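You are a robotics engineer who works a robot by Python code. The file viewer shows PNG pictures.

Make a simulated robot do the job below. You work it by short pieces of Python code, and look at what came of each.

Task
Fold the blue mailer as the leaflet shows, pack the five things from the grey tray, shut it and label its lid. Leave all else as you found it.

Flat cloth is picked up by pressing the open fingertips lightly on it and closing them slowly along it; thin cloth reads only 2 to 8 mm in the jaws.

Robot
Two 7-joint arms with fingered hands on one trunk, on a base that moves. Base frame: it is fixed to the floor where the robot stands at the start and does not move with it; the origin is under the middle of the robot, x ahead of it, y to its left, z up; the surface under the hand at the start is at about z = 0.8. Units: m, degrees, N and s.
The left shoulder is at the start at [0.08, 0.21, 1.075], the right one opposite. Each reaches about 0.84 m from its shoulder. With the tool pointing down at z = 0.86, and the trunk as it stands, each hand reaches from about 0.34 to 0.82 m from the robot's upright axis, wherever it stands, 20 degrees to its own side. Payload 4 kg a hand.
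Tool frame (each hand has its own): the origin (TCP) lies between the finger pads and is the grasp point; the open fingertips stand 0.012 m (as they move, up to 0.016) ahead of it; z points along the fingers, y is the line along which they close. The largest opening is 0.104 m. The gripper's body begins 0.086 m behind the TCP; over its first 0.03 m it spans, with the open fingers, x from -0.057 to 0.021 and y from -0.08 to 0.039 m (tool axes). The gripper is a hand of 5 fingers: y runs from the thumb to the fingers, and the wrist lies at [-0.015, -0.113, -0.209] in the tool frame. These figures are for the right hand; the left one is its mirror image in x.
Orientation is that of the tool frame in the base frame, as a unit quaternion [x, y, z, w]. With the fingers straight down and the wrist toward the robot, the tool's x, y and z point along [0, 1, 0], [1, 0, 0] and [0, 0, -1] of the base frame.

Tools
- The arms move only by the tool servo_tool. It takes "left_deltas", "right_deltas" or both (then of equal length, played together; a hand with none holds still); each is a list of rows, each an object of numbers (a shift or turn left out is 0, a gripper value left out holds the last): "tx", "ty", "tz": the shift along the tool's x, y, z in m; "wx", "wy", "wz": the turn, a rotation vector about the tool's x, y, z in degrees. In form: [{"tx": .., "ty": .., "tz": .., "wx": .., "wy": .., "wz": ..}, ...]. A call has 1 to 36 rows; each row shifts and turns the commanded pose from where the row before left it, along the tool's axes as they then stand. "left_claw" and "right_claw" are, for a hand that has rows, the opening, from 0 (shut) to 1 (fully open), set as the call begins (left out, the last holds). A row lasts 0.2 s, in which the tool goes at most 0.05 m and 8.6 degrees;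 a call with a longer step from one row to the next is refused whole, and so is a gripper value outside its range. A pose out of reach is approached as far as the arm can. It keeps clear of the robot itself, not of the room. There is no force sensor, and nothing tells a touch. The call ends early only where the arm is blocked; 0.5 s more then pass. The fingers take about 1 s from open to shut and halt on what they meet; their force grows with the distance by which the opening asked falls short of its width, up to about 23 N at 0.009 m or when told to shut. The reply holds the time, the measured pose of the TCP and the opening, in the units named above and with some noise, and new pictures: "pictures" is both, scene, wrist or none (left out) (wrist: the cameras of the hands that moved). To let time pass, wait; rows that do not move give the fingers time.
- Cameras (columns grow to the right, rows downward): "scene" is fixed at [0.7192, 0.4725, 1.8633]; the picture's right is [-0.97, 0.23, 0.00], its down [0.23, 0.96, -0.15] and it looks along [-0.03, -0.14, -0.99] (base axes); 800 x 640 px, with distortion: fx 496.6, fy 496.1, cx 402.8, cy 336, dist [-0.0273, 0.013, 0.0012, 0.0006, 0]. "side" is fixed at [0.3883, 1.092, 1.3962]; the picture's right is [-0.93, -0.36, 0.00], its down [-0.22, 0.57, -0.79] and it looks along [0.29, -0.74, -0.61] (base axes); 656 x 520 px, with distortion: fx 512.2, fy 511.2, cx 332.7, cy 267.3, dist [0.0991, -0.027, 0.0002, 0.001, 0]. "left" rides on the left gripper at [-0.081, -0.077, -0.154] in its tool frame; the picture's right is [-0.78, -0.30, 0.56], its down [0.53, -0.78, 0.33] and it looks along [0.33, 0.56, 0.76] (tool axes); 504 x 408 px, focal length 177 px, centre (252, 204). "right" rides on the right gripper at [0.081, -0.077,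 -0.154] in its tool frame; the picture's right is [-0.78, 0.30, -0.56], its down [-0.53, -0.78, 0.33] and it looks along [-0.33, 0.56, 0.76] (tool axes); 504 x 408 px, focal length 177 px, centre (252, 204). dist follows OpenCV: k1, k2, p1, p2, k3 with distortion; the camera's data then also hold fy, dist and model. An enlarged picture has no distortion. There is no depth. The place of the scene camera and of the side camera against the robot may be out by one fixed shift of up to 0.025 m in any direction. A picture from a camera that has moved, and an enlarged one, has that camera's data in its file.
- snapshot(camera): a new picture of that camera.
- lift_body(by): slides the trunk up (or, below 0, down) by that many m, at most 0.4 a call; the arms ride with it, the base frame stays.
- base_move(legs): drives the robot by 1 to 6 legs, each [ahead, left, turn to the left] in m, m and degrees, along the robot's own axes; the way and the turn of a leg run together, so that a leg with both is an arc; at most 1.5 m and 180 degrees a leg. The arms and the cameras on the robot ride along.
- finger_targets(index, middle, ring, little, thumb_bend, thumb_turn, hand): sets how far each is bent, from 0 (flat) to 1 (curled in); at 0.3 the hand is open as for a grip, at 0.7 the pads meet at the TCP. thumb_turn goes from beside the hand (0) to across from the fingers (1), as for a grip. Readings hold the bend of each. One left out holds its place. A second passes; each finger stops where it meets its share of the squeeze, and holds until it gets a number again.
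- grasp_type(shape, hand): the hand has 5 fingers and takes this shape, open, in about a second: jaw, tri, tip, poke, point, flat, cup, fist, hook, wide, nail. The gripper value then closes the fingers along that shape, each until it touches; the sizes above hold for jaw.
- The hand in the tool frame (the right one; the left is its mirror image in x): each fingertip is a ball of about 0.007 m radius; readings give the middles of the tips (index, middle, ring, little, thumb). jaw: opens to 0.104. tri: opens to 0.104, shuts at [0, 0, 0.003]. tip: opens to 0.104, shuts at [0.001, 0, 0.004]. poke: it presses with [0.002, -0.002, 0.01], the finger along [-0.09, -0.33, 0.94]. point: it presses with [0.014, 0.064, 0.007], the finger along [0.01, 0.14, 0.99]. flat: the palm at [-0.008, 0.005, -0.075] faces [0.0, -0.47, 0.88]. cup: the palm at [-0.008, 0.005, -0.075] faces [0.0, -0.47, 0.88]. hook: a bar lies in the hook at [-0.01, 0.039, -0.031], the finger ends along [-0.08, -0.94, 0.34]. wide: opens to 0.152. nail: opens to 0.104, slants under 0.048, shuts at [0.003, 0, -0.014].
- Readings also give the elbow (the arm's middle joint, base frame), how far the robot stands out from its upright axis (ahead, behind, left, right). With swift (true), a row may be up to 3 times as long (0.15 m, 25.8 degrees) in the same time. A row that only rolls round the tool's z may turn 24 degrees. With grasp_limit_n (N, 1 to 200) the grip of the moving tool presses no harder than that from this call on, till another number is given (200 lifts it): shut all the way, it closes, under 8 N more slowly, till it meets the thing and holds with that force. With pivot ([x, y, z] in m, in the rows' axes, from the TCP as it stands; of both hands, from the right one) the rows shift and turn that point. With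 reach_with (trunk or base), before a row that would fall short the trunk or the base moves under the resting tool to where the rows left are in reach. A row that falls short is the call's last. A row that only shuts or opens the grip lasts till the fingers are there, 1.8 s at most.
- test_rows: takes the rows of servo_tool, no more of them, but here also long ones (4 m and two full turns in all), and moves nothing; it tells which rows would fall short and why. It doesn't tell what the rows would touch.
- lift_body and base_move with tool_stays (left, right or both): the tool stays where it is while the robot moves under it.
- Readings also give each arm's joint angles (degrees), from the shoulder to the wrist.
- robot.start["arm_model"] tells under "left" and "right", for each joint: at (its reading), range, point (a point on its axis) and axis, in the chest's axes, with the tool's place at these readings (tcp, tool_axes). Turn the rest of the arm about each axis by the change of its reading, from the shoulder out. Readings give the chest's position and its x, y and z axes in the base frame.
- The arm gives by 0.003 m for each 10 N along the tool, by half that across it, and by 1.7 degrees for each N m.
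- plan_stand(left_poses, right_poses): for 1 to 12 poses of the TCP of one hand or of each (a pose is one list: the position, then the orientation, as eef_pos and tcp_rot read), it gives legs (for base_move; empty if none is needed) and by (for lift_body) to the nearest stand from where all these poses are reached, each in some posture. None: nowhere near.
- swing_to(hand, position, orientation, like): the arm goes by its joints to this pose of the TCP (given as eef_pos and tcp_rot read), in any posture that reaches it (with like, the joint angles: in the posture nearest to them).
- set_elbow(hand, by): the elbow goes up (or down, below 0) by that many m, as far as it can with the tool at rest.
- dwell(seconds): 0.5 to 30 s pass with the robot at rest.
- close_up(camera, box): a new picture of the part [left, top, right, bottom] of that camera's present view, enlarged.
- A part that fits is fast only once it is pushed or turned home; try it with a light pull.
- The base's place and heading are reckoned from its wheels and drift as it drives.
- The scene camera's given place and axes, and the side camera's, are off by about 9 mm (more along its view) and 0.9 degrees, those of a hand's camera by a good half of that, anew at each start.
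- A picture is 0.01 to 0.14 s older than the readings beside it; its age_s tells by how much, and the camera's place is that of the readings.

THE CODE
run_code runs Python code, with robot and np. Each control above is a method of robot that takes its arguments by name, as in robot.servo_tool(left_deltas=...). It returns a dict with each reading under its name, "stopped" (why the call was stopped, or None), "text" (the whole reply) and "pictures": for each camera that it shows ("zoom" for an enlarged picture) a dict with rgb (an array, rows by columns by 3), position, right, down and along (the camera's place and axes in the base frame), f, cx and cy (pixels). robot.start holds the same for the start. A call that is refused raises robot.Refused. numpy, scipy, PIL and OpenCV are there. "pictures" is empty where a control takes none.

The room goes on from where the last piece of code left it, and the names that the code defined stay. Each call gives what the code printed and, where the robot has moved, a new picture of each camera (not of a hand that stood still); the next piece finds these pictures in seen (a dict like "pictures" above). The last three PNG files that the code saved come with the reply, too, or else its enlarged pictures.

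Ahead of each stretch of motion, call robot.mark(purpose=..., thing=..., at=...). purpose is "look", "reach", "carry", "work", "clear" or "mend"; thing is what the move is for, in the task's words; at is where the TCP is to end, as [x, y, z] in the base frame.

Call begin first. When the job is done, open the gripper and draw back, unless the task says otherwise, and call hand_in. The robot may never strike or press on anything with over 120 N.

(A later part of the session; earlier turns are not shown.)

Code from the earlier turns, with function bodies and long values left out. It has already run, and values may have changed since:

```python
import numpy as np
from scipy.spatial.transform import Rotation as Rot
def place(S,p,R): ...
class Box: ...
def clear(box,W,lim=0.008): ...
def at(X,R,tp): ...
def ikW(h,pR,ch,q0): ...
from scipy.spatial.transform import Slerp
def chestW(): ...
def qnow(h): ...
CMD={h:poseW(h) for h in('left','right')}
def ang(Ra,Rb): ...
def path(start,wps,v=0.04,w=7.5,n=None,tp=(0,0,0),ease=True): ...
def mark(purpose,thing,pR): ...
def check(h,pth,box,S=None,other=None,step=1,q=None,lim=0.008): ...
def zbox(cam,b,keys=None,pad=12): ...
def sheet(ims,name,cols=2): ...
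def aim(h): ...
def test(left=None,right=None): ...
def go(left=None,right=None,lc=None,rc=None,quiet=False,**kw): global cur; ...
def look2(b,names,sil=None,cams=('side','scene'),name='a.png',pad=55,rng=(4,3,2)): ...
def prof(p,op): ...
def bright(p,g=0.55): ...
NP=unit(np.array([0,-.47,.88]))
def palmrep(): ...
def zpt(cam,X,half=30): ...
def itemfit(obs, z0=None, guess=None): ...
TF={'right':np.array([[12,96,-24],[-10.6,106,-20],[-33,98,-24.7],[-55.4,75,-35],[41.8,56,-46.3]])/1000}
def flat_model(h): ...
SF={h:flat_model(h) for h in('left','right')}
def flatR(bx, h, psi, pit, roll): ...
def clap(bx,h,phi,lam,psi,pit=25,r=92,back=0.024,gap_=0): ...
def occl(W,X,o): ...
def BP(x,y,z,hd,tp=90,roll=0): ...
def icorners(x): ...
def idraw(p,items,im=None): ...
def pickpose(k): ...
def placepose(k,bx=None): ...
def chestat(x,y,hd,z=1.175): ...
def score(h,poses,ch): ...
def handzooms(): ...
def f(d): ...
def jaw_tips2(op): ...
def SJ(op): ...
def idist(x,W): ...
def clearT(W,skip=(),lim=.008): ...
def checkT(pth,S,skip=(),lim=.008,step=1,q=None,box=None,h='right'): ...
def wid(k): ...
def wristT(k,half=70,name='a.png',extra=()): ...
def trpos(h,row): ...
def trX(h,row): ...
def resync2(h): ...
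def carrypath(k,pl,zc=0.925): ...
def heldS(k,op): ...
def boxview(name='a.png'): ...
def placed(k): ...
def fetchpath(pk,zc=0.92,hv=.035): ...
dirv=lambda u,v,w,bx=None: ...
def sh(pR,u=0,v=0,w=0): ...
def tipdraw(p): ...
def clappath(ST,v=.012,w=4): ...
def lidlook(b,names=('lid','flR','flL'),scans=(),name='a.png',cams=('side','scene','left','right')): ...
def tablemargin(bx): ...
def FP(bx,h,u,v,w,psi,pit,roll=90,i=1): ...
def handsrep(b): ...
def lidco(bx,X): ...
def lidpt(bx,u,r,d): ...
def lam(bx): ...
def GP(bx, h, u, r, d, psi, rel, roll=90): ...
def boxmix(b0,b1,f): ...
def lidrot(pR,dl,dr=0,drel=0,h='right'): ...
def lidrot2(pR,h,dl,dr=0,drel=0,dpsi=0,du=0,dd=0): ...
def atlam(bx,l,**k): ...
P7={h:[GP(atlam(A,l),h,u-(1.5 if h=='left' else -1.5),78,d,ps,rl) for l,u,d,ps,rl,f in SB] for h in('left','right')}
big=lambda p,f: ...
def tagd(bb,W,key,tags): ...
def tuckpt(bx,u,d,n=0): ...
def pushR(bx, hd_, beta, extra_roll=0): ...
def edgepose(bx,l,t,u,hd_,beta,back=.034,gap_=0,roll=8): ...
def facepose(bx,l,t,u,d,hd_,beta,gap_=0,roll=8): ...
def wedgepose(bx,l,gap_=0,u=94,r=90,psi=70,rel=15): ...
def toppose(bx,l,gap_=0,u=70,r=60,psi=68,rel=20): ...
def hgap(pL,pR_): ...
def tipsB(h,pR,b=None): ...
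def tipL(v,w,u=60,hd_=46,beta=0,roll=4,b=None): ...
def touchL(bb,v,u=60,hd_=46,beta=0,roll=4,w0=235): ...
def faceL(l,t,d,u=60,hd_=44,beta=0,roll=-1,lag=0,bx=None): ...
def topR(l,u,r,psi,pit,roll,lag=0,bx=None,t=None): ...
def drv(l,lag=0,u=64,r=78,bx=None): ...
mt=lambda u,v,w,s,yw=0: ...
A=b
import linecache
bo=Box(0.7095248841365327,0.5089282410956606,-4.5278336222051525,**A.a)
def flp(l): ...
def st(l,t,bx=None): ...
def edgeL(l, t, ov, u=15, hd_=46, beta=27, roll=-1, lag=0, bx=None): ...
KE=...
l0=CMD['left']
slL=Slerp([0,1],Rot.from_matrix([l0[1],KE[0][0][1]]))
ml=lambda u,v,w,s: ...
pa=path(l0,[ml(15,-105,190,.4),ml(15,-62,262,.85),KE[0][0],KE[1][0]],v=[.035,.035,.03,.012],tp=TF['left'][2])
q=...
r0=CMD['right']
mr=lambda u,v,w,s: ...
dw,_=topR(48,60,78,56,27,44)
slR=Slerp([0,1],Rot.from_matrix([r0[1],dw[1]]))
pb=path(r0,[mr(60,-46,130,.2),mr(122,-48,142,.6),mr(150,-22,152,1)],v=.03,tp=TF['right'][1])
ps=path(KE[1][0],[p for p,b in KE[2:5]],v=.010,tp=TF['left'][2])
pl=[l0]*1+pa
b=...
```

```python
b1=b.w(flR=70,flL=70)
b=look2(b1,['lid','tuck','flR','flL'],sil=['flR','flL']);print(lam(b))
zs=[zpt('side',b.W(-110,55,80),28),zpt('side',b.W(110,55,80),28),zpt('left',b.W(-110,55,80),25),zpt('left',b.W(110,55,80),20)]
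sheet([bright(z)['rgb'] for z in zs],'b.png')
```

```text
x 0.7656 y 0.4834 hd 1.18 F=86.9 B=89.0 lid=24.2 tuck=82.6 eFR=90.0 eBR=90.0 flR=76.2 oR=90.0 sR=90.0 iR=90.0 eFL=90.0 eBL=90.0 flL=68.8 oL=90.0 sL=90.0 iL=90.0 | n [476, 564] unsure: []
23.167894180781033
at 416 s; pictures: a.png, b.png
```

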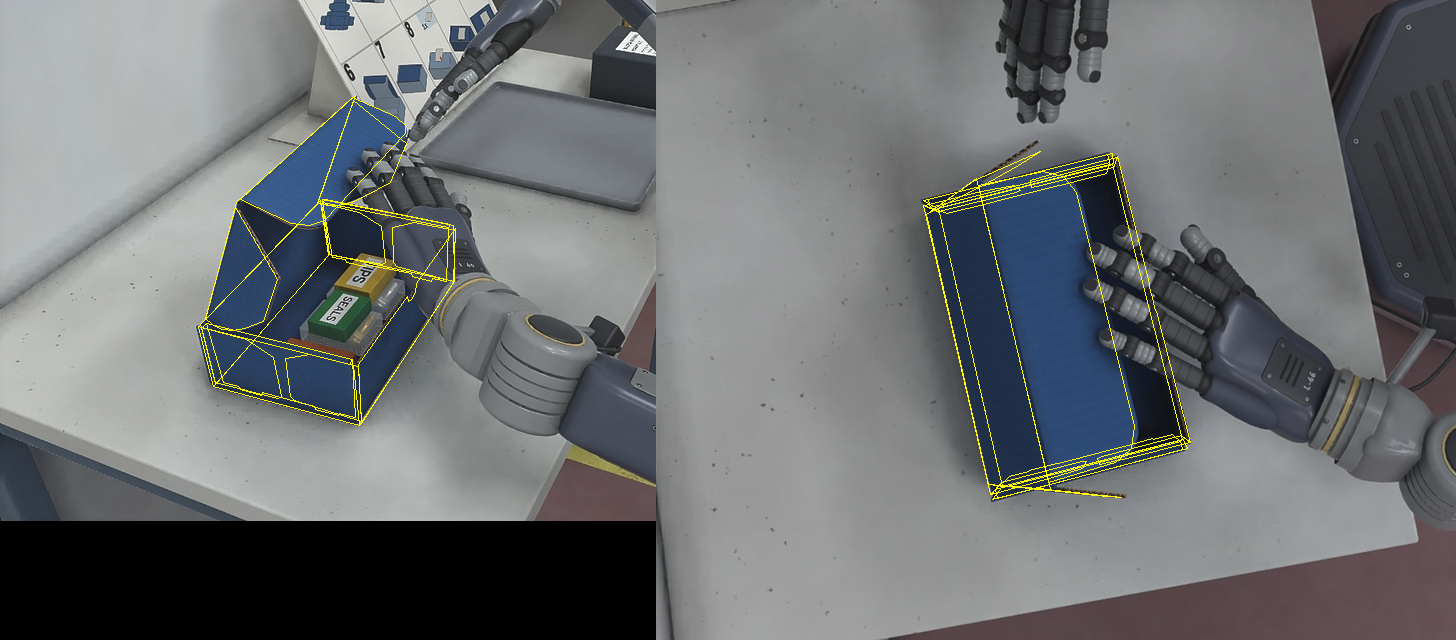

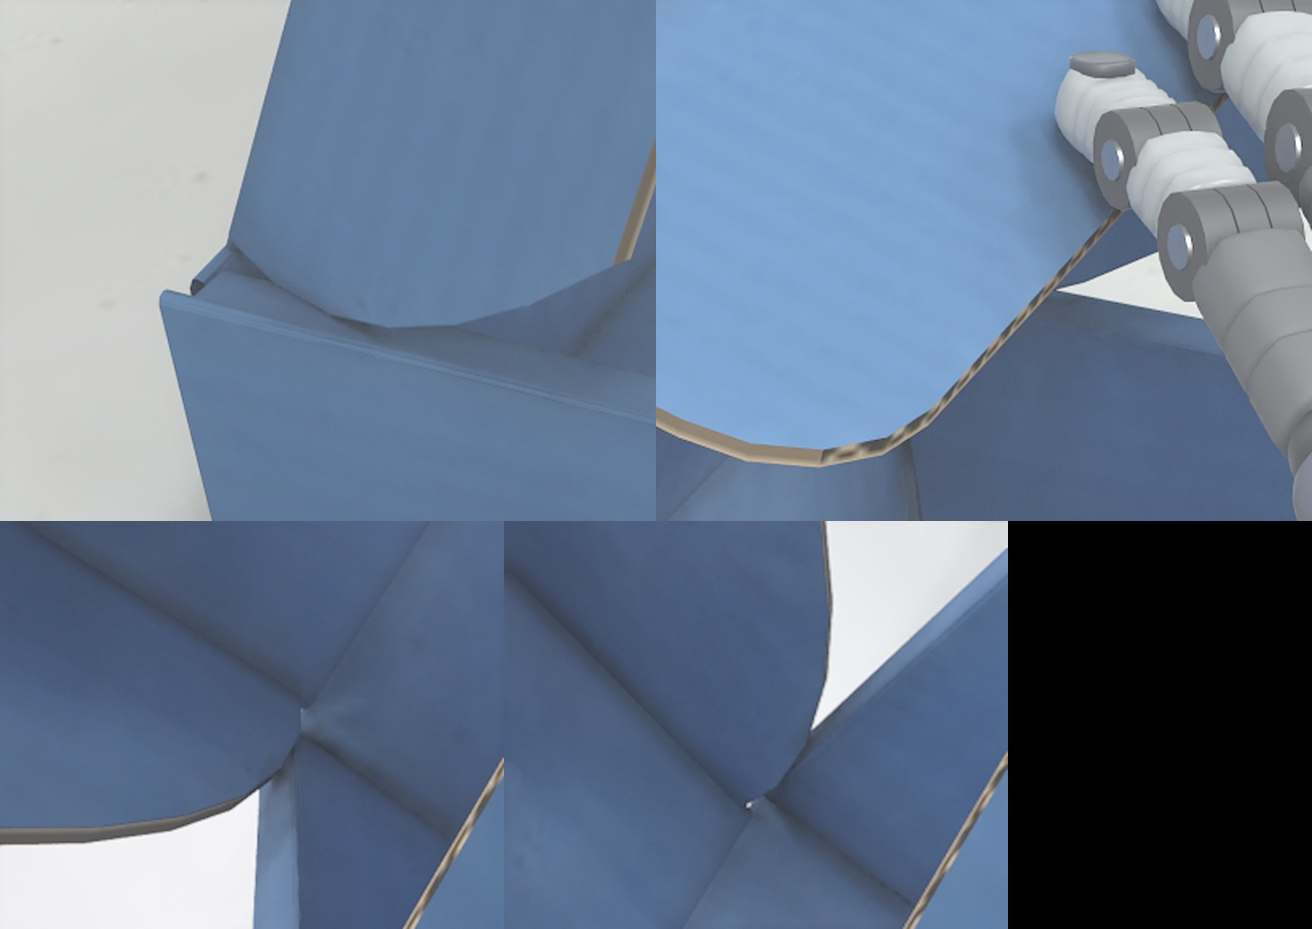

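```python
A=b.w(flR=68,flL=68)
def sq(h,l,u,r,d,ps,rl,ro,bx=None): return GP(atlam(bx or A,l),h,u,r,d,ps,rl,ro)
def flapang(bb,h,pR):
    k='flR' if h=='right' else 'flL';W=place(SF[h],*pR)
    for f in range(60,130):
        D=bb.w(**{k:f}).dist(W)[k];far=np.array([lidco(bb,x)[2] for x in W[:,:3]])>12
        if D[far].min()>0: 
            return f
for ps in (15,22,30):
  for ro in (90,97):
    for l,rl in((20,42),(48,50)):
        p=sq('right',l,100,103,-11,ps,rl,ro);bb=atlam(A,l,tuck=56,flR=100)
        print(ps,ro,l,'flap',flapang(bb,'right',p),[lidco(bb,p[0]+p[1]@t).round().astype(int).tolist() for t in TF['right']],clear(bb,place(SF['right'],*p),.006))
```

```text
15 90 20 flap 126 [[97, 127, -18], [100, 103, -11], [106, 93, 10], [113, 93, 43], [102, 180, -4]] middle-flR:-6.2 middle-lid:-5.9 ring-flR:-5.9 index-lid:-3.4 index-flR:-2.4 itip-lid:-1.0 itip-flR:0.5
15 90 48 flap 122 [[96, 126, -21], [100, 103, -11], [106, 96, 11], [113, 101, 44], [99, 180, -15]] ring-flR:-5.4 middle-lid:-5.3 middle-flR:-5.2 index-lid:-1.3 index-flR:1.6 ring-lid:2.6 index-tuck:2.7
15 97 20 flap None [[100, 127, -18], [100, 103, -11], [103, 93, 11], [108, 93, 44], [108, 180, -6]] ring-flR:-7.2 middle-flR:-6.3 middle-lid:-6.1 index-lid:-1.3 index-flR:-1.2 itip-lid:-0.1 itip-flR:1.2
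15 97 48 flap None [[99, 126, -22], [100, 103, -11], [104, 96, 12], [108, 101, 45], [105, 180, -16]] ring-flR:-7.2 middle-flR:-5.6 middle-lid:-5.4 index-lid:0.5 little-flR:2.0 index-flR:2.2 ring-lid:3.1
22 90 20 flap 102 [[96, 127, -17], [100, 103, -11], [109, 93, 9], [120, 93, 41], [102, 180, -4]] middle-lid:-4.7 middle-flR:-4.6 ring-flR:-3.6 index-lid:-2.3 index-flR:-1.2 itip-lid:-0.3 itip-flR:1.2
22 90 48 flap 101 [[95, 126, -20], [100, 103, -11], [109, 96, 10], [120, 101, 42], [98, 180, -14]] middle-lid:-4.0 middle-flR:-3.8 ring-flR:-2.9 index-lid:-0.1 ring-lid:2.5 index-flR:2.6 index-tuck:3.7
22 97 20 flap 113 [[99, 127, -18], [100, 103, -11], [106, 93, 10], [114, 93, 43], [108, 180, -7]] ring-flR:-6.0 middle-lid:-4.8 middle-flR:-4.7 index-lid:-0.0 index-flR:0.3 itip-lid:1.0 ring-lid:1.4
22 97 48 flap 120 [[98, 126, -21], [100, 103, -11], [106, 96, 11], [115, 101, 44], [104, 180, -17]] ring-flR:-5.3 middle-lid:-4.2 middle-flR:-4.1 index-lid:1.7 ring-lid:2.6 index-flR:3.4 itip-lid:4.7
30 90 20 flap 81 [[95, 127, -17], [100, 103, -11], [111, 93, 8], [127, 93, 38], [103, 180, -5]] middle-lid:-3.2 middle-flR:-2.8 ring-flR:-1.2 index-lid:-0.9 index-flR:0.1 itip-lid:0.6 ring-lid:1.7
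30 90 48 flap 81 [[94, 126, -20], [100, 103, -11], [112, 96, 9], [127, 101, 38], [98, 180, -14]] middle-lid:-2.7 middle-flR:-2.2 ring-flR:-0.4 index-lid:1.1 ring-lid:2.9 index-flR:3.7 itip-lid:4.6
30 97 20 flap 98 [[98, 127, -18], [100, 103, -11], [109, 93, 9], [122, 93, 40], [109, 180, -8]] middle-lid:-3.3 ring-flR:-3.3 middle-flR:-2.9 ring-lid:1.3 index-lid:1.4 index-flR:1.9 itip-lid:2.1
30 97 48 flap 97 [[96, 126, -21], [100, 103, -11], [110, 96, 10], [122, 101, 41], [104, 180, -17]] middle-lid:-2.9 middle-flR:-2.5 ring-flR:-2.5 ring-lid:2.5 index-lid:3.1 index-flR:4.8 itip-lid:5.6
at 416 s; pictures: none, as the robot has not moved
```

```python
c1,bb1=edgeL(24,96,19,lag=3,beta=32);print(tipsB('left',CMD['left']),tipsB('left',c1),np.round(A.B(tuckpt(bb1,0,65))))
A0=atlam(A,20,tuck=58);print('rest edge',np.round(A.B(tuckpt(A0,0,65))),np.round(A.B(tuckpt(atlam(A,20,tuck=50),0,65))))
HL=sq('left',21,150,103,-4,14,42,90);HR=sq('right',21,148,103,-6,14,42,90);print(tipsB('left',HL),tipsB('right',HR))
slL=Slerp([0,1],Rot.from_matrix([c1[1],HL[1]]));ml=lambda u,v,w,s: at(A.W(u,v,w),slL(s).as_matrix(),TF['left'][2])
pc=path(CMD['left'],[c1],v=.007,tp=TF['left'][2])
pa=path(c1,[ml(10,-42,206,.05),ml(-20,-52,236,.2),ml(-100,-50,215,.55),ml(-158,-15,170,.85),HL],v=[.014,.022,.035,.035,.025],tp=TF['left'][2])
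for p in pa: print(tipsB('left',p))
q=qnow('left')
check('left',pc+pa,A0,SF['left'],lim=.012)
pb=path(CMD['right'],[HR],v=.02,tp=TF['right'][1]);checkT(pb,SF['right'],lim=.012,box=A0);print(len(pc),len(pa),len(pb))
```

```text
[[45, -67, 178], [37, -46, 190], [15, -38, 195], [-19, -39, 193], [33, -114, 154]] [[45, -53, 168], [37, -34, 182], [15, -26, 188], [-19, -27, 186], [33, -99, 140]] [ -0. -39. 172.]
rest edge [ -0. -37. 222.] [  0. -34. 231.]
[[-147, 41, 195], [-150, 43, 170], [-156, 27, 153], [-162, -4, 141], [-151, 9, 239]] [[145, 43, 196], [148, 45, 171], [154, 29, 153], [160, -2, 142], [149, 11, 240]]
[[45, -59, 174], [37, -39, 188], [14, -32, 193], [-19, -32, 190], [34, -105, 147]]
[[43, -68, 187], [34, -48, 199], [11, -40, 203], [-22, -42, 199], [33, -115, 161]]
[[37, -74, 205], [27, -54, 215], [4, -46, 217], [-29, -49, 211], [30, -124, 183]]
[[25, -79, 226], [13, -58, 233], [-10, -51, 232], [-43, -55, 223], [21, -130, 208]]
[[12, -79, 236], [-1, -58, 240], [-24, -52, 236], [-56, -58, 225], [11, -132, 222]]
[[-2, -77, 240], [-16, -56, 241], [-38, -52, 234], [-68, -59, 221], [0, -131, 231]]
[[-17, -75, 242], [-31, -55, 240], [-53, -51, 231], [-81, -61, 216], [-13, -130, 238]]
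[[-32, -73, 243], [-46, -53, 238], [-68, -51, 227], [-95, -63, 210], [-27, -127, 245]]
[[-48, -70, 243], [-62, -51, 235], [-82, -51, 222], [-107, -65, 204], [-41, -123, 250]]
[[-63, -66, 243], [-77, -49, 231], [-96, -50, 217], [-119, -67, 198], [-56, -119, 255]]
[[-79, -61, 240], [-93, -45, 226], [-110, -49, 210], [-131, -67, 191], [-72, -113, 258]]
[[-98, -53, 235], [-110, -38, 218], [-126, -44, 201], [-145, -65, 182], [-91, -102, 258]]
[[-116, -41, 228], [-127, -29, 209], [-142, -36, 191], [-158, -59, 172], [-110, -88, 255]]
[[-131, -27, 219], [-140, -17, 199], [-153, -26, 180], [-167, -52, 163], [-127, -71, 252]]
[[-140, -13, 212], [-147, -5, 189], [-158, -16, 171], [-170, -43, 154], [-137, -53, 248]]
[[-143, 5, 205], [-149, 11, 181], [-158, -2, 163], [-167, -31, 148], [-143, -32, 245]]
[[-146, 28, 198], [-150, 32, 174], [-157, 17, 156], [-164, -14, 143], [-149, -5, 241]]
[[-147, 41, 195], [-150, 43, 170], [-156, 27, 153], [-162, -4, 141], [-151, 9, 239]]
0 [ 45   9 -54  95  77 -38 -88]   
1 [ 44  11 -54  92  83 -36 -95]   
2 [  43   11  -53   90   87  -35 -100]   
3 [ 44  10 -53  92  84 -36 -96]   
4 [ 45   7 -53  97  78 -38 -88]  ring-tuck:10.7 
5 [ 46   4 -52 102  71 -40 -76]  ring-tuck:2.8 little-tuck:8.3 middle-tuck:10.2 
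6 [ 47   2 -51 107  65 -43 -62]  ring-tuck:9.4 little-tuck:10.7 
7 [ 48   1 -50 110  61 -45 -52]   
8 [ 48   1 -49 112  59 -47 -42]  ring-tuck:11.1 
9 [ 49   0 -48 114  57 -50 -33]  ring-tuck:9.2 
10 [ 50   1 -47 115  55 -52 -24]  ring-tuck:7.4 
11 [ 50   1 -46 116  54 -55 -15]  ring-tuck:6.2 middle-tuck:10.9 
12 [ 50   3 -45 117  54 -58  -6]  middle-tuck:7.0 ring-tuck:11.2 
13 [ 51   5 -44 117  54 -60   3]  middle-tuck:5.9 
14 [ 51   8 -42 116  55 -62  12]  middle-tuck:10.4 
15 [ 51  12 -41 114  57 -64  20]   
16 [ 50  15 -40 111  58 -65  28]   
17 [ 48  19 -39 108  59 -65  36]   
18 [ 45  24 -39 104  60 -65  45]   
19 [ 42  29 -38  99  61 -64  53]   
20 [ 40  31 -37  95  62 -63  57]   
0 [  28   40  -12   86   62 -110   -2]   |  
1 [  29   37  -13   88   63 -106    4]   |  
2 [  30   34  -14   91   63 -101   10]  itip-flR:11.4 |  
3 [ 30  31 -14  94  63 -97  16]  itip-flR:11.9 |  
4 [ 30  29 -15  96  62 -92  22]   |  
5 [ 29  26 -15  99  60 -87  29]   |  
6 [ 27  24 -15 101  57 -82  36]   |  
7 [ 25  22 -16 103  54 -77  43]   |  
8 [ 23  21 -16 105  49 -72  51]   |  
9 [ 20  20 -17 106  44 -67  61]   |  
10 [ 19  20 -17 106  40 -65  66]   |  
3 18 11
at 416 s; pictures: none, as the robot has not moved
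```

```python
pa=path(c1,[ml(10,-44,206,.05),ml(-20,-64,234,.2),ml(-100,-66,212,.55),ml(-162,-22,168,.85),HL],v=[.014,.022,.035,.035,.025],tp=TF['left'][2])
r0=CMD['right'];slR=Slerp([0,1],Rot.from_matrix([r0[1],HR[1]]))
pb=path(r0,[at(A.W(160,10,160),slR(.5).as_matrix(),TF['right'][1]),HR],v=.02,tp=TF['right'][1])
pl=pc+pa;pb=[r0]*(len(pl)-len(pb))+pb
print(min(min(v.min() for v in atlam(A,20,tuck=52).dist(place(SF['left'],*p)).values()) for p in pa[3:]),min(hgap(a,c) for a,c in zip(pl,pb)))
if test(left=pl,right=pb):
    mark('work','tuck of the blue mailer',c1);go(left=pc,quiet=True)
    mark('mend','side flaps of the lid',HL);go(left=pa,right=pb[len(pc):])
    b=look2(atlam(A,20,tuck=60,flR=70,flL=70),['x','y','hd','lid','tuck','flR','flL'],sil=['x','y','hd','lid','tuck','flR','flL']);print(b.x,b.y,b.hd,lam(b));handsrep(b)
```

```text
0.017763877716186094 84
every row is in reach
left tcp [0.7191 0.5799 1.0059] off mm [ 0.9 -0.5  1.2] deg 0.1 open 0.0 q [ 43  32 -42  96  63 -62  59] elbow [0.31 0.76 0.91]
right tcp [0.7239 0.3863 1.0048] off mm [-0.2 -0.2 -0.6] deg 0.2 open 0.0 q [ 11  19  -7 107  39 -67  64] elbow [0.35 0.21 0.88]
x 0.7704 y 0.4820 hd 2.99 F=86.9 B=89.0 lid=23.4 tuck=48.3 eFR=90.0 eBR=90.0 flR=69.5 oR=90.0 sR=90.0 iR=90.0 eFL=90.0 eBL=90.0 flL=87.6 oL=90.0 sL=90.0 iL=90.0 | n [199, 553] unsure: []
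0.7704433465968189 0.4820256397315776 2.9933855313852664 22.419026729600944
left [[-148, 42, 196], [-149, 44, 172], [-150, 26, 155], [-165, -3, 142], [-153, 10, 239]] defl [-0.7, 0.5, 6.7, -1.6, -1.1] 
right [[145, 33, 195], [146, 35, 170], [151, 18, 153], [162, -11, 142], [149, 2, 237]] defl [0.1, 1.7, 1.7, -3.6, -0.5]
at 422 s; pictures: scene, right, left, side, a.png
```

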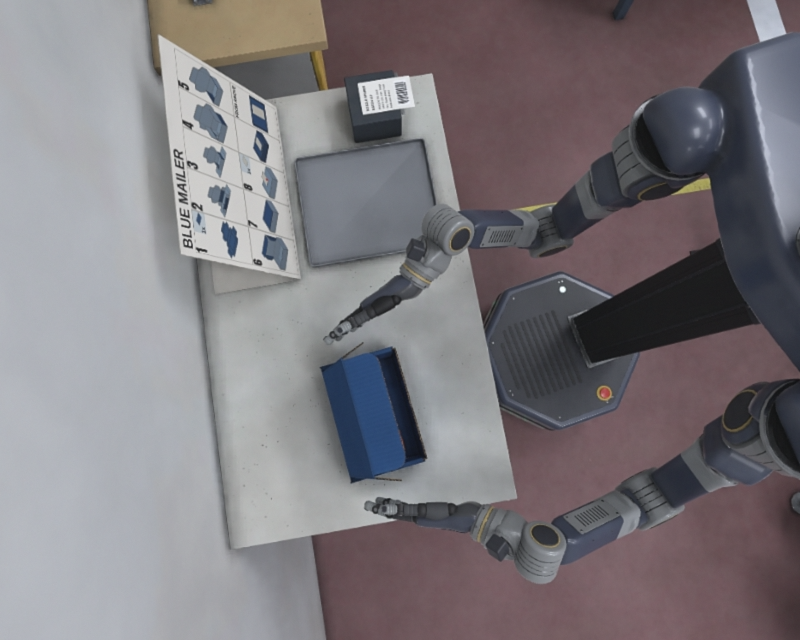

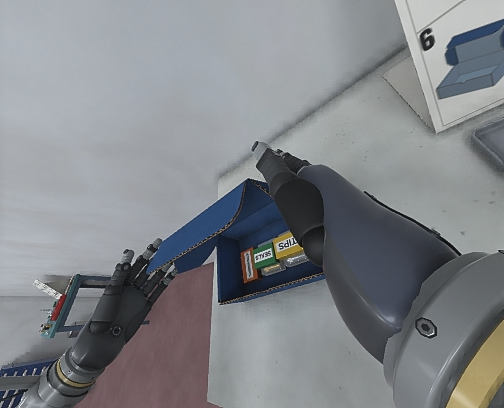

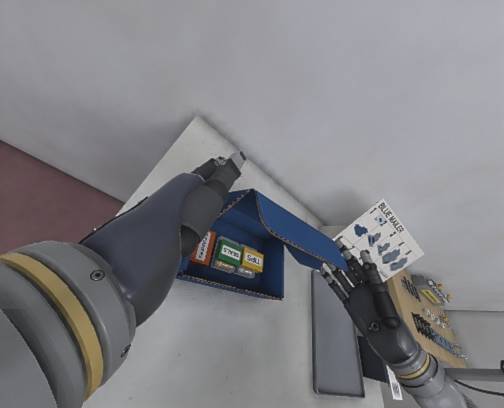

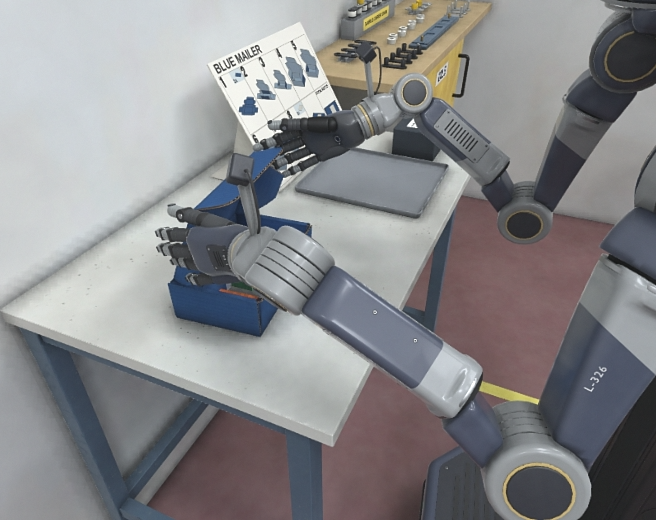

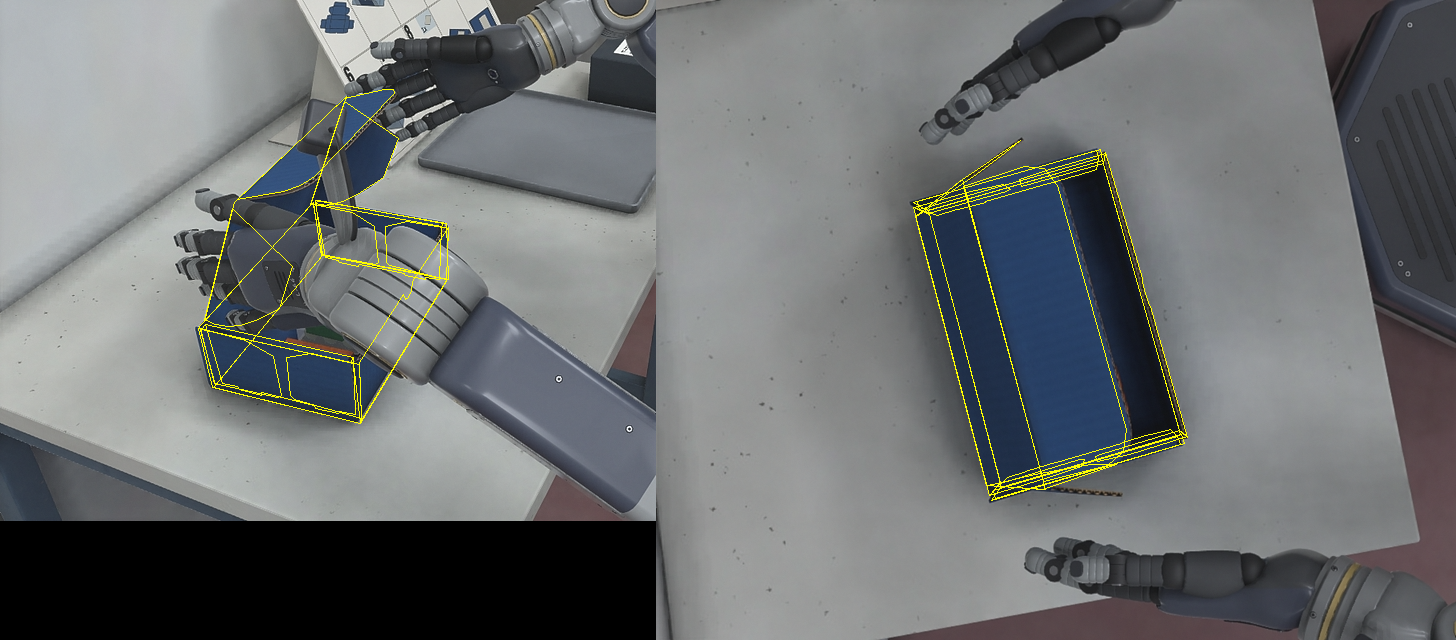

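```python
A=b.w(flL=69,flR=69,tuck=51)
SQ=[(21,112,-9,13,42),(21,101,-11,12,42),(35,100,-11,13,44)]
PS={h:[sq(h,l,u,103,d,ps,rl,90) for l,u,d,ps,rl in SQ] for h in('left','right')}
gL=path(CMD['left'],PS['left'],v=[.014,.006,.007],tp=TF['left'][1]);gR=path(CMD['right'],PS['right'],v=[.014,.006,.007],n=len(gL),tp=TF['right'][1]);print(len(gL),len(gR))
for h in PS: check(h,PS[h],[atlam(A,l-1,flR=90,flL=90) for l,*_ in SQ],SF[h],lim=.006)
if test(gL,gR):
    mark('mend','side flaps of the lid',PS['right'][-1]);go(left=gL,right=gR)
    b=look2(atlam(A,32,flR=92,flL=92),['x','y','hd','lid','tuck'],sil=['x','y','hd','lid']);print(b.x,b.y,b.hd,lam(b));handsrep(b)
    pw=[zbox(c,b,None,pad=10) for c in ('left','right')]
    sheet([bright(p,.6) for p in pw]+[b.draw(bright(p,.6)) for p in pw],'b.png')
```

```text
10 10
0 [ 38  32 -44  98  54 -57  68]  middle-flL:1.3 middle-lid:1.8 itip-flL:3.2 itip-lid:3.4 ring-flL:3.6 index-flL:3.7 index-lid:4.7 
1 [ 36  31 -44  98  51 -55  71]  ring-flL:-7.2 middle-flL:-7.1 middle-lid:-6.4 index-flL:-4.7 index-lid:-4.5 itip-lid:-3.5 little-flL:-2.4 
2 [ 44  16 -48 101  57 -45  46]  ring-flL:-7.3 middle-flL:-6.9 middle-lid:-6.8 index-lid:-4.9 index-flL:-4.0 itip-lid:-2.4 little-flL:-2.4 
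0 [  7  22 -10 103  36 -63  67]  middle-flR:1.3 middle-lid:1.8 itip-flR:3.2 itip-lid:3.4 ring-flR:3.6 index-flR:3.7 index-lid:4.7 
1 [  5  22 -10 103  33 -61  71]  ring-flR:-7.2 middle-flR:-7.1 middle-lid:-6.4 index-flR:-4.7 index-lid:-4.5 itip-lid:-3.5 little-flR:-2.4 
2 [  6   8 -12 106  40 -44  52]  ring-flR:-7.3 middle-flR:-6.9 middle-lid:-6.8 index-lid:-4.9 index-flR:-4.0 itip-lid:-2.4 little-flR:-2.4 
every row is in reach
left tcp [0.7028 0.5268 0.9803] off mm [1.3 2.1 1.6] deg 1.1 open 0.0 q [ 43  16 -47 102  54 -45  49] elbow [0.26 0.7  0.88]
right tcp [0.7074 0.4296 0.9795] off mm [ 1.1 -2.7  0.8] deg 1.2 open 0.096 q [  6   8 -11 107  39 -44  52] elbow [0.29 0.21 0.87]
x 0.7700 y 0.4834 hd 2.91 F=86.9 B=89.0 lid=35.1 tuck=48.9 eFR=90.0 eBR=90.0 flR=92.0 oR=90.0 sR=90.0 iR=90.0 eFL=90.0 eBL=90.0 flL=92.0 oL=90.0 sL=90.0 iL=90.0 | n [323, 396] unsure: []
0.7699623408747032 0.48340058482315884 2.9061294591023676 34.14614063294408
left [[-100, 19, 188], [-102, 27, 164], [-111, 15, 145], [-115, -15, 126], [-103, -20, 223]] defl [-0.4, 0.1, -3.7, -1.6, -1.1] ring-flL:-5.9 middle-flL:-5.0 middle-lid:-4.7 index-lid:-2.5 index-flL:-1.7 itip-lid:-0.6 little-flL:0.6
right [[104, 19, 188], [104, 26, 164], [112, 14, 144], [118, -13, 126], [106, -20, 223]] defl [-1.4, 1.7, -0.5, -1.0, -0.5] middle-flR:-2.1 ring-flR:-2.0 middle-lid:-1.7 index-flR:0.3 index-lid:0.4 itip-lid:0.9 itip-flR:1.4
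at 424 s; pictures: scene, right, left, side, a.png, b.png
```

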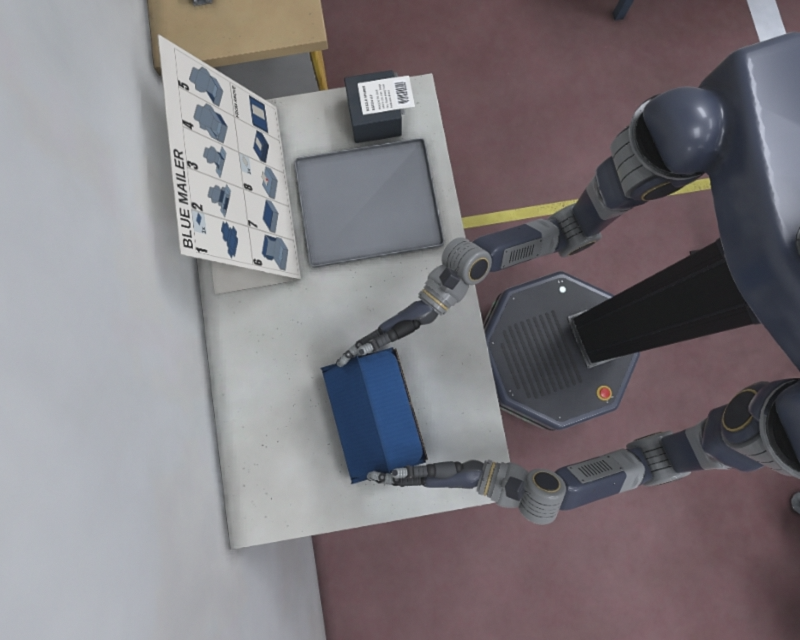

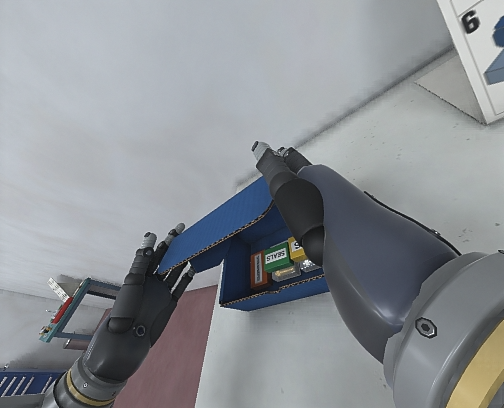

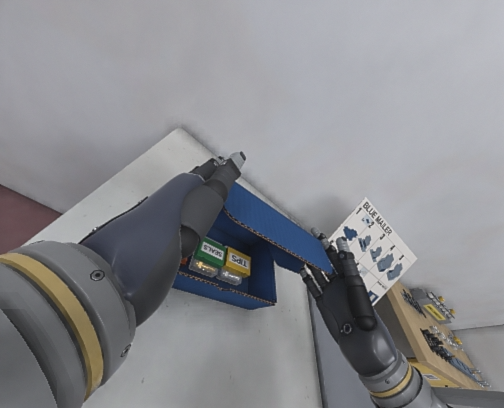

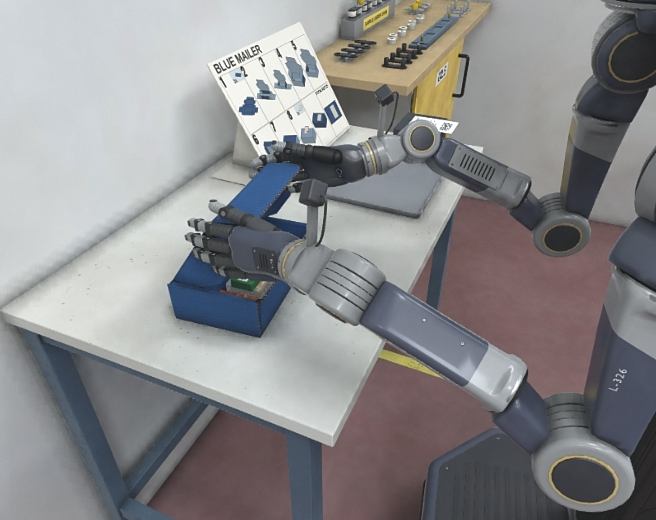

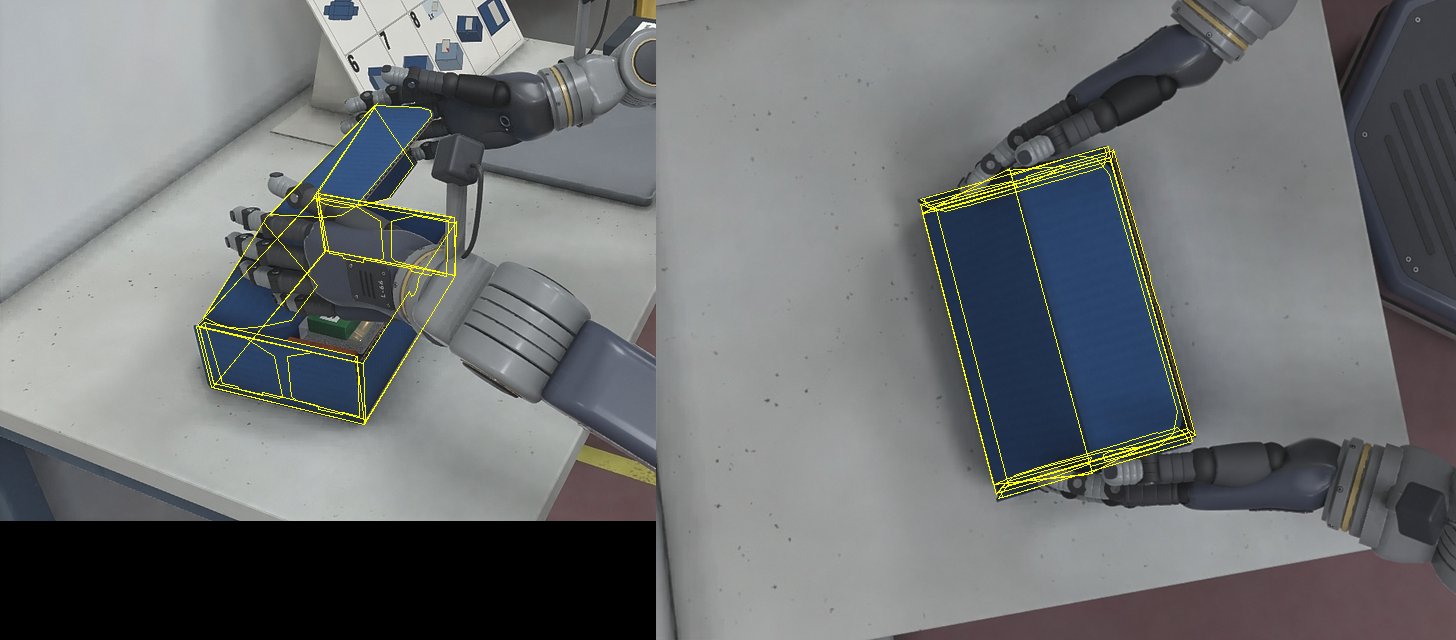

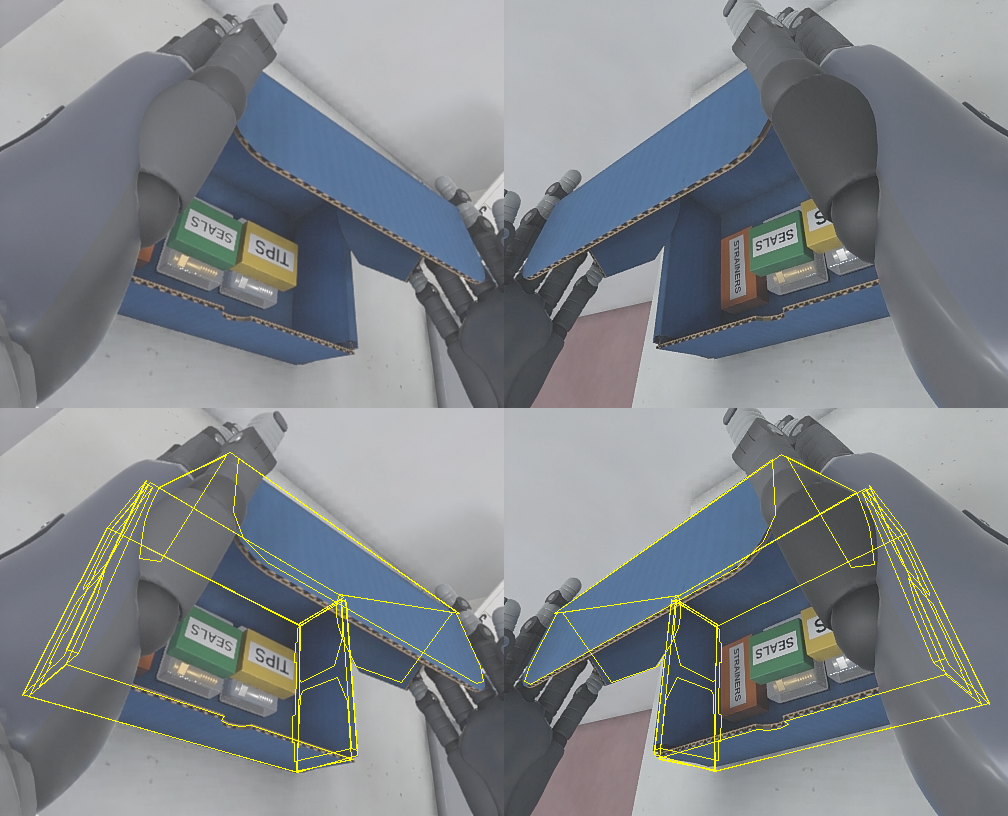

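```python
A=b.w(tuck=51,flR=88,flL=88)
def drv(l,lag=0,u=54,r=68,bx=None,t=None):
    pit=np.interp(l,[48,60,75],[29,24,20]);return topR(l,u,r,58,pit,90-l+1,lag,bx,t if t is not None else 60)
d0,bb=drv(51,3);print(tipsB('right',d0),clear(bb,place(SF['right'],*d0),.008))
r0=CMD['right']
w1=sq('right',44,100,98,-12,28,44,90)
w2=sq('right',49,93,88,-12,55,42,90)
slR=Slerp([0,1],Rot.from_matrix([w2[1],d0[1]]));print(ang(w1[1],w2[1]),ang(w2[1],d0[1]))
def onlid(l,u,r,R,lag):
    bb=atlam(A,l);n=bb.frames()['lid'][0][:,2];p,R=at(lidpt(bb,u,r,-35),R,TF['right'][1])
    for _ in range(16): p=p+n*bb.dist(place(SF['right'],p,R))['lid'].min()*.9
    return (p+n*lag/1000,R)
w3=onlid(50,78,77,slR(.65).as_matrix(),2)
PR=[w1,w2,w3,d0]
for p,l in zip(PR,(44,49,50,51)): print(tipsB('right',p),[lidco(atlam(A,l),p[0]+p[1]@t).round().astype(int).tolist() for t in TF['right'][:3]])
gR=path(r0,PR,v=.008,tp=TF['right'][1]);print(len(gR))
ls=np.interp(range(len(gR)),[0,3,7,len(gR)],[35,43,49,50])
check('right',gR,[atlam(A,l) for l in ls],SF['right'],lim=.003)
PL=[sq('left',44,101,100,-12,22,46,90),sq('left',49,103,100,-12,28,50,90)]
check('left',PL,[atlam(A,44),atlam(A,49)],SF['left'],lim=.006);
```

```text
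[[47, 12, 139], [54, 29, 122], [76, 36, 114], [109, 34, 112], [62, -23, 178]] little-flR:-2.1 little-lid:-2.1 ring-lid:-1.5 middle-lid:0.5 itip-lid:3.1 ring-flR:8.0
27.795301077548448 33.35841247943575
[[95, 5, 173], [100, 17, 151], [111, 10, 131], [125, -13, 111], [102, -39, 204]] [[95, 122, -18], [100, 98, -12], [111, 88, 7]]
[[86, 2, 157], [93, 18, 139], [111, 18, 123], [138, 4, 108], [99, -43, 186]] [[86, 112, -15], [93, 88, -12], [111, 78, 0]]
[[71, 9, 149], [78, 25, 131], [99, 29, 120], [132, 23, 113], [86, -30, 184]] [[71, 101, -15], [78, 77, -12], [99, 67, -7]]
[[47, 12, 139], [54, 29, 122], [76, 36, 114], [109, 34, 112], [62, -23, 178]] [[47, 92, -12], [54, 68, -9], [76, 58, -7]]
14
0 [  7   7 -11 105  45 -45  44]  middle-flR:-6.7 middle-lid:-6.7 ring-flR:-6.4 index-flR:-5.2 index-lid:-4.4 itip-lid:-4.0 itip-flR:-2.8 
1 [ 10   7 -10 103  54 -48  29]  middle-flR:-7.7 middle-lid:-7.4 index-lid:-6.3 itip-lid:-6.3 index-flR:-6.2 itip-flR:-5.1 ring-flR:-4.8 
2 [ 13   7  -9 100  61 -52  17]  middle-flR:-7.2 middle-lid:-6.8 index-flR:-6.2 index-lid:-6.1 itip-lid:-6.1 itip-flR:-4.7 ring-flR:-3.3 
3 [ 15  10  -8  98  63 -59  10]  middle-lid:-5.5 middle-flR:-5.3 index-lid:-4.0 index-flR:-3.5 itip-lid:-2.6 ring-flR:-1.9 itip-flR:-1.1 
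4 [ 16  13  -8  95  64 -65   4]  middle-lid:-5.0 middle-flR:-4.4 index-lid:-3.4 index-flR:-3.0 itip-lid:-1.6 ring-flR:-1.5 itip-flR:-0.0 
5 [ 18  17  -9  93  64 -71   0]  middle-lid:-3.9 middle-flR:-3.3 index-lid:-2.6 index-flR:-2.0 ring-flR:-1.8 itip-lid:-0.4 ring-lid:0.7 
6 [ 19  21  -9  90  64 -76  -5]  middle-lid:-2.8 ring-flR:-2.7 middle-flR:-1.8 index-lid:-1.4 ring-lid:-1.1 index-flR:-0.4 itip-lid:1.0 
7 [ 20  26 -11  86  62 -82  -5]  ring-flR:-4.9 ring-lid:-3.7 middle-lid:0.3 middle-flR:1.6 
8 [ 21  32 -14  82  61 -87  -6]  ring-lid:-5.1 ring-flR:-3.9 middle-lid:2.8 
9 [ 21  39 -17  77  61 -91  -7]  ring-lid:-2.9 ring-flR:-1.2 middle-lid:2.8 
10 [ 21  42 -19  74  61 -92  -8]  ring-lid:-2.6 ring-flR:0.0 middle-lid:2.0 
11 [ 21  45 -21  72  62 -93  -8]  ring-lid:-2.4 middle-lid:1.0 ring-flR:2.0 
12 [ 20  47 -24  69  62 -94  -8]  ring-lid:-2.5 little-flR:-0.2 middle-lid:-0.2 little-lid:1.0 itip-lid:1.9 
13 [ 20  49 -26  67  63 -94  -8]  little-flR:-3.0 little-lid:-2.6 ring-lid:-2.6 middle-lid:-0.8 itip-lid:1.2 
0 [ 50  14 -48  97  71 -49  20]  ring-flL:-4.2 middle-flL:-3.1 middle-lid:-3.0 index-lid:-0.1 index-flL:0.3 ring-lid:1.5 itip-lid:2.9 
1 [ 51  14 -48  97  71 -53  15]  middle-lid:-0.4 middle-flL:-0.2 ring-flL:0.2 index-lid:3.3 index-flL:4.0 ring-lid:4.2 itip-lid:5.6
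at 424 s; pictures: none, as the robot has not moved
```

```python
def drv(l,lag=0,u=62,r=68,bx=None,t=None):
    pit=np.interp(l,[50,60,75],[33,27,22]);return topR(l,u,r,58,pit,90-l-1,lag,bx,t if t is not None else 60)
d0,bb=drv(51,3);print(tipsB('right',d0),clear(bb,place(SF['right'],*d0),.008))
slR=Slerp([0,1],Rot.from_matrix([w2[1],d0[1]]));w3=onlid(50,80,77,slR(.6).as_matrix(),2)
gR=path(r0,[w1,w2,w3,d0],v=.008,tp=TF['right'][1]);print(len(gR))
gL=path(CMD['left'],PL,n=7,tp=TF['left'][1])
check('right',gR[-5:],atlam(A,50),SF['right'],lim=.003)
if test(gL,gR):
    mark('work','lid of the blue mailer',d0);go(left=gL,right=gR)
    b=look2(atlam(A,50),['x','y','hd','lid','tuck'],sil=['x','y','hd','lid']);print(b.x,b.y,b.hd,lam(b));handsrep(b)
```

```text
[[54, 10, 137], [62, 27, 120], [84, 34, 114], [118, 33, 114], [66, -24, 177]] ring-lid:-3.0 middle-lid:-2.5 itip-lid:-0.1 little-flR:5.4 ring-flR:5.6 little-lid:6.3 index-lid:6.9
13
0 [ 20  34 -14  81  60 -89  -5]  ring-lid:-3.1 ring-flR:-1.7 
1 [ 20  40 -17  77  59 -93  -6]  ring-lid:-2.0 ring-flR:-0.2 
2 [ 20  45 -20  73  59 -95  -6]  ring-lid:-2.4 middle-lid:0.8 ring-flR:0.9 
3 [ 19  49 -24  69  59 -97  -7]  ring-lid:-3.3 middle-lid:-2.1 itip-lid:0.1 ring-flR:3.0 
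4 [ 19  52 -26  67  60 -97  -7]  ring-lid:-4.0 middle-lid:-3.7 itip-lid:-1.7 
every row is in reach
left tcp [0.6753 0.5488 0.9376] off mm [ 1.1  5.1 -1.6] deg 1.8 open 0.0 q [ 51  13 -47  99  68 -53  16] elbow [0.24 0.69 0.88]
right tcp [0.7111 0.359  0.9282] off mm [ 1.  -4.2  2.6] deg 2.4 open 0.0 q [ 18  49 -20  70  55 -99  -7] elbow [0.48 0.17 0.96]
x 0.7838 y 0.5007 hd 7.34 F=86.9 B=89.0 lid=54.6 tuck=44.1 eFR=90.0 eBR=90.0 flR=88.0 oR=90.0 sR=90.0 iR=90.0 eFL=90.0 eBL=90.0 flL=88.0 oL=90.0 sL=90.0 iL=90.0 | n [345, 359] unsure: []
0.7837818526063369 0.500698219696287 7.341157369267093 53.58109223430722
left [[-89, -10, 166], [-95, 3, 145], [-110, -4, 121], [-124, -29, 105], [-97, -53, 197]] defl [0.1, -1.4, -2.2, -1.6, -1.1] ring-flL:-7.2 middle-lid:-2.6 middle-flL:-2.2 ring-lid:-1.7 index-lid:5.3
right [[76, -6, 144], [86, 11, 127], [112, 12, 117], [143, 9, 119], [86, -42, 180]] defl [-2.5, -3.2, 2.2, -1.0, -0.5] middle-lid:-6.6 ring-flR:-3.8 itip-lid:-2.9 ring-lid:-2.3 middle-flR:2.4 index-lid:3.6
at 427 s; pictures: scene, right, left, side, a.png
```

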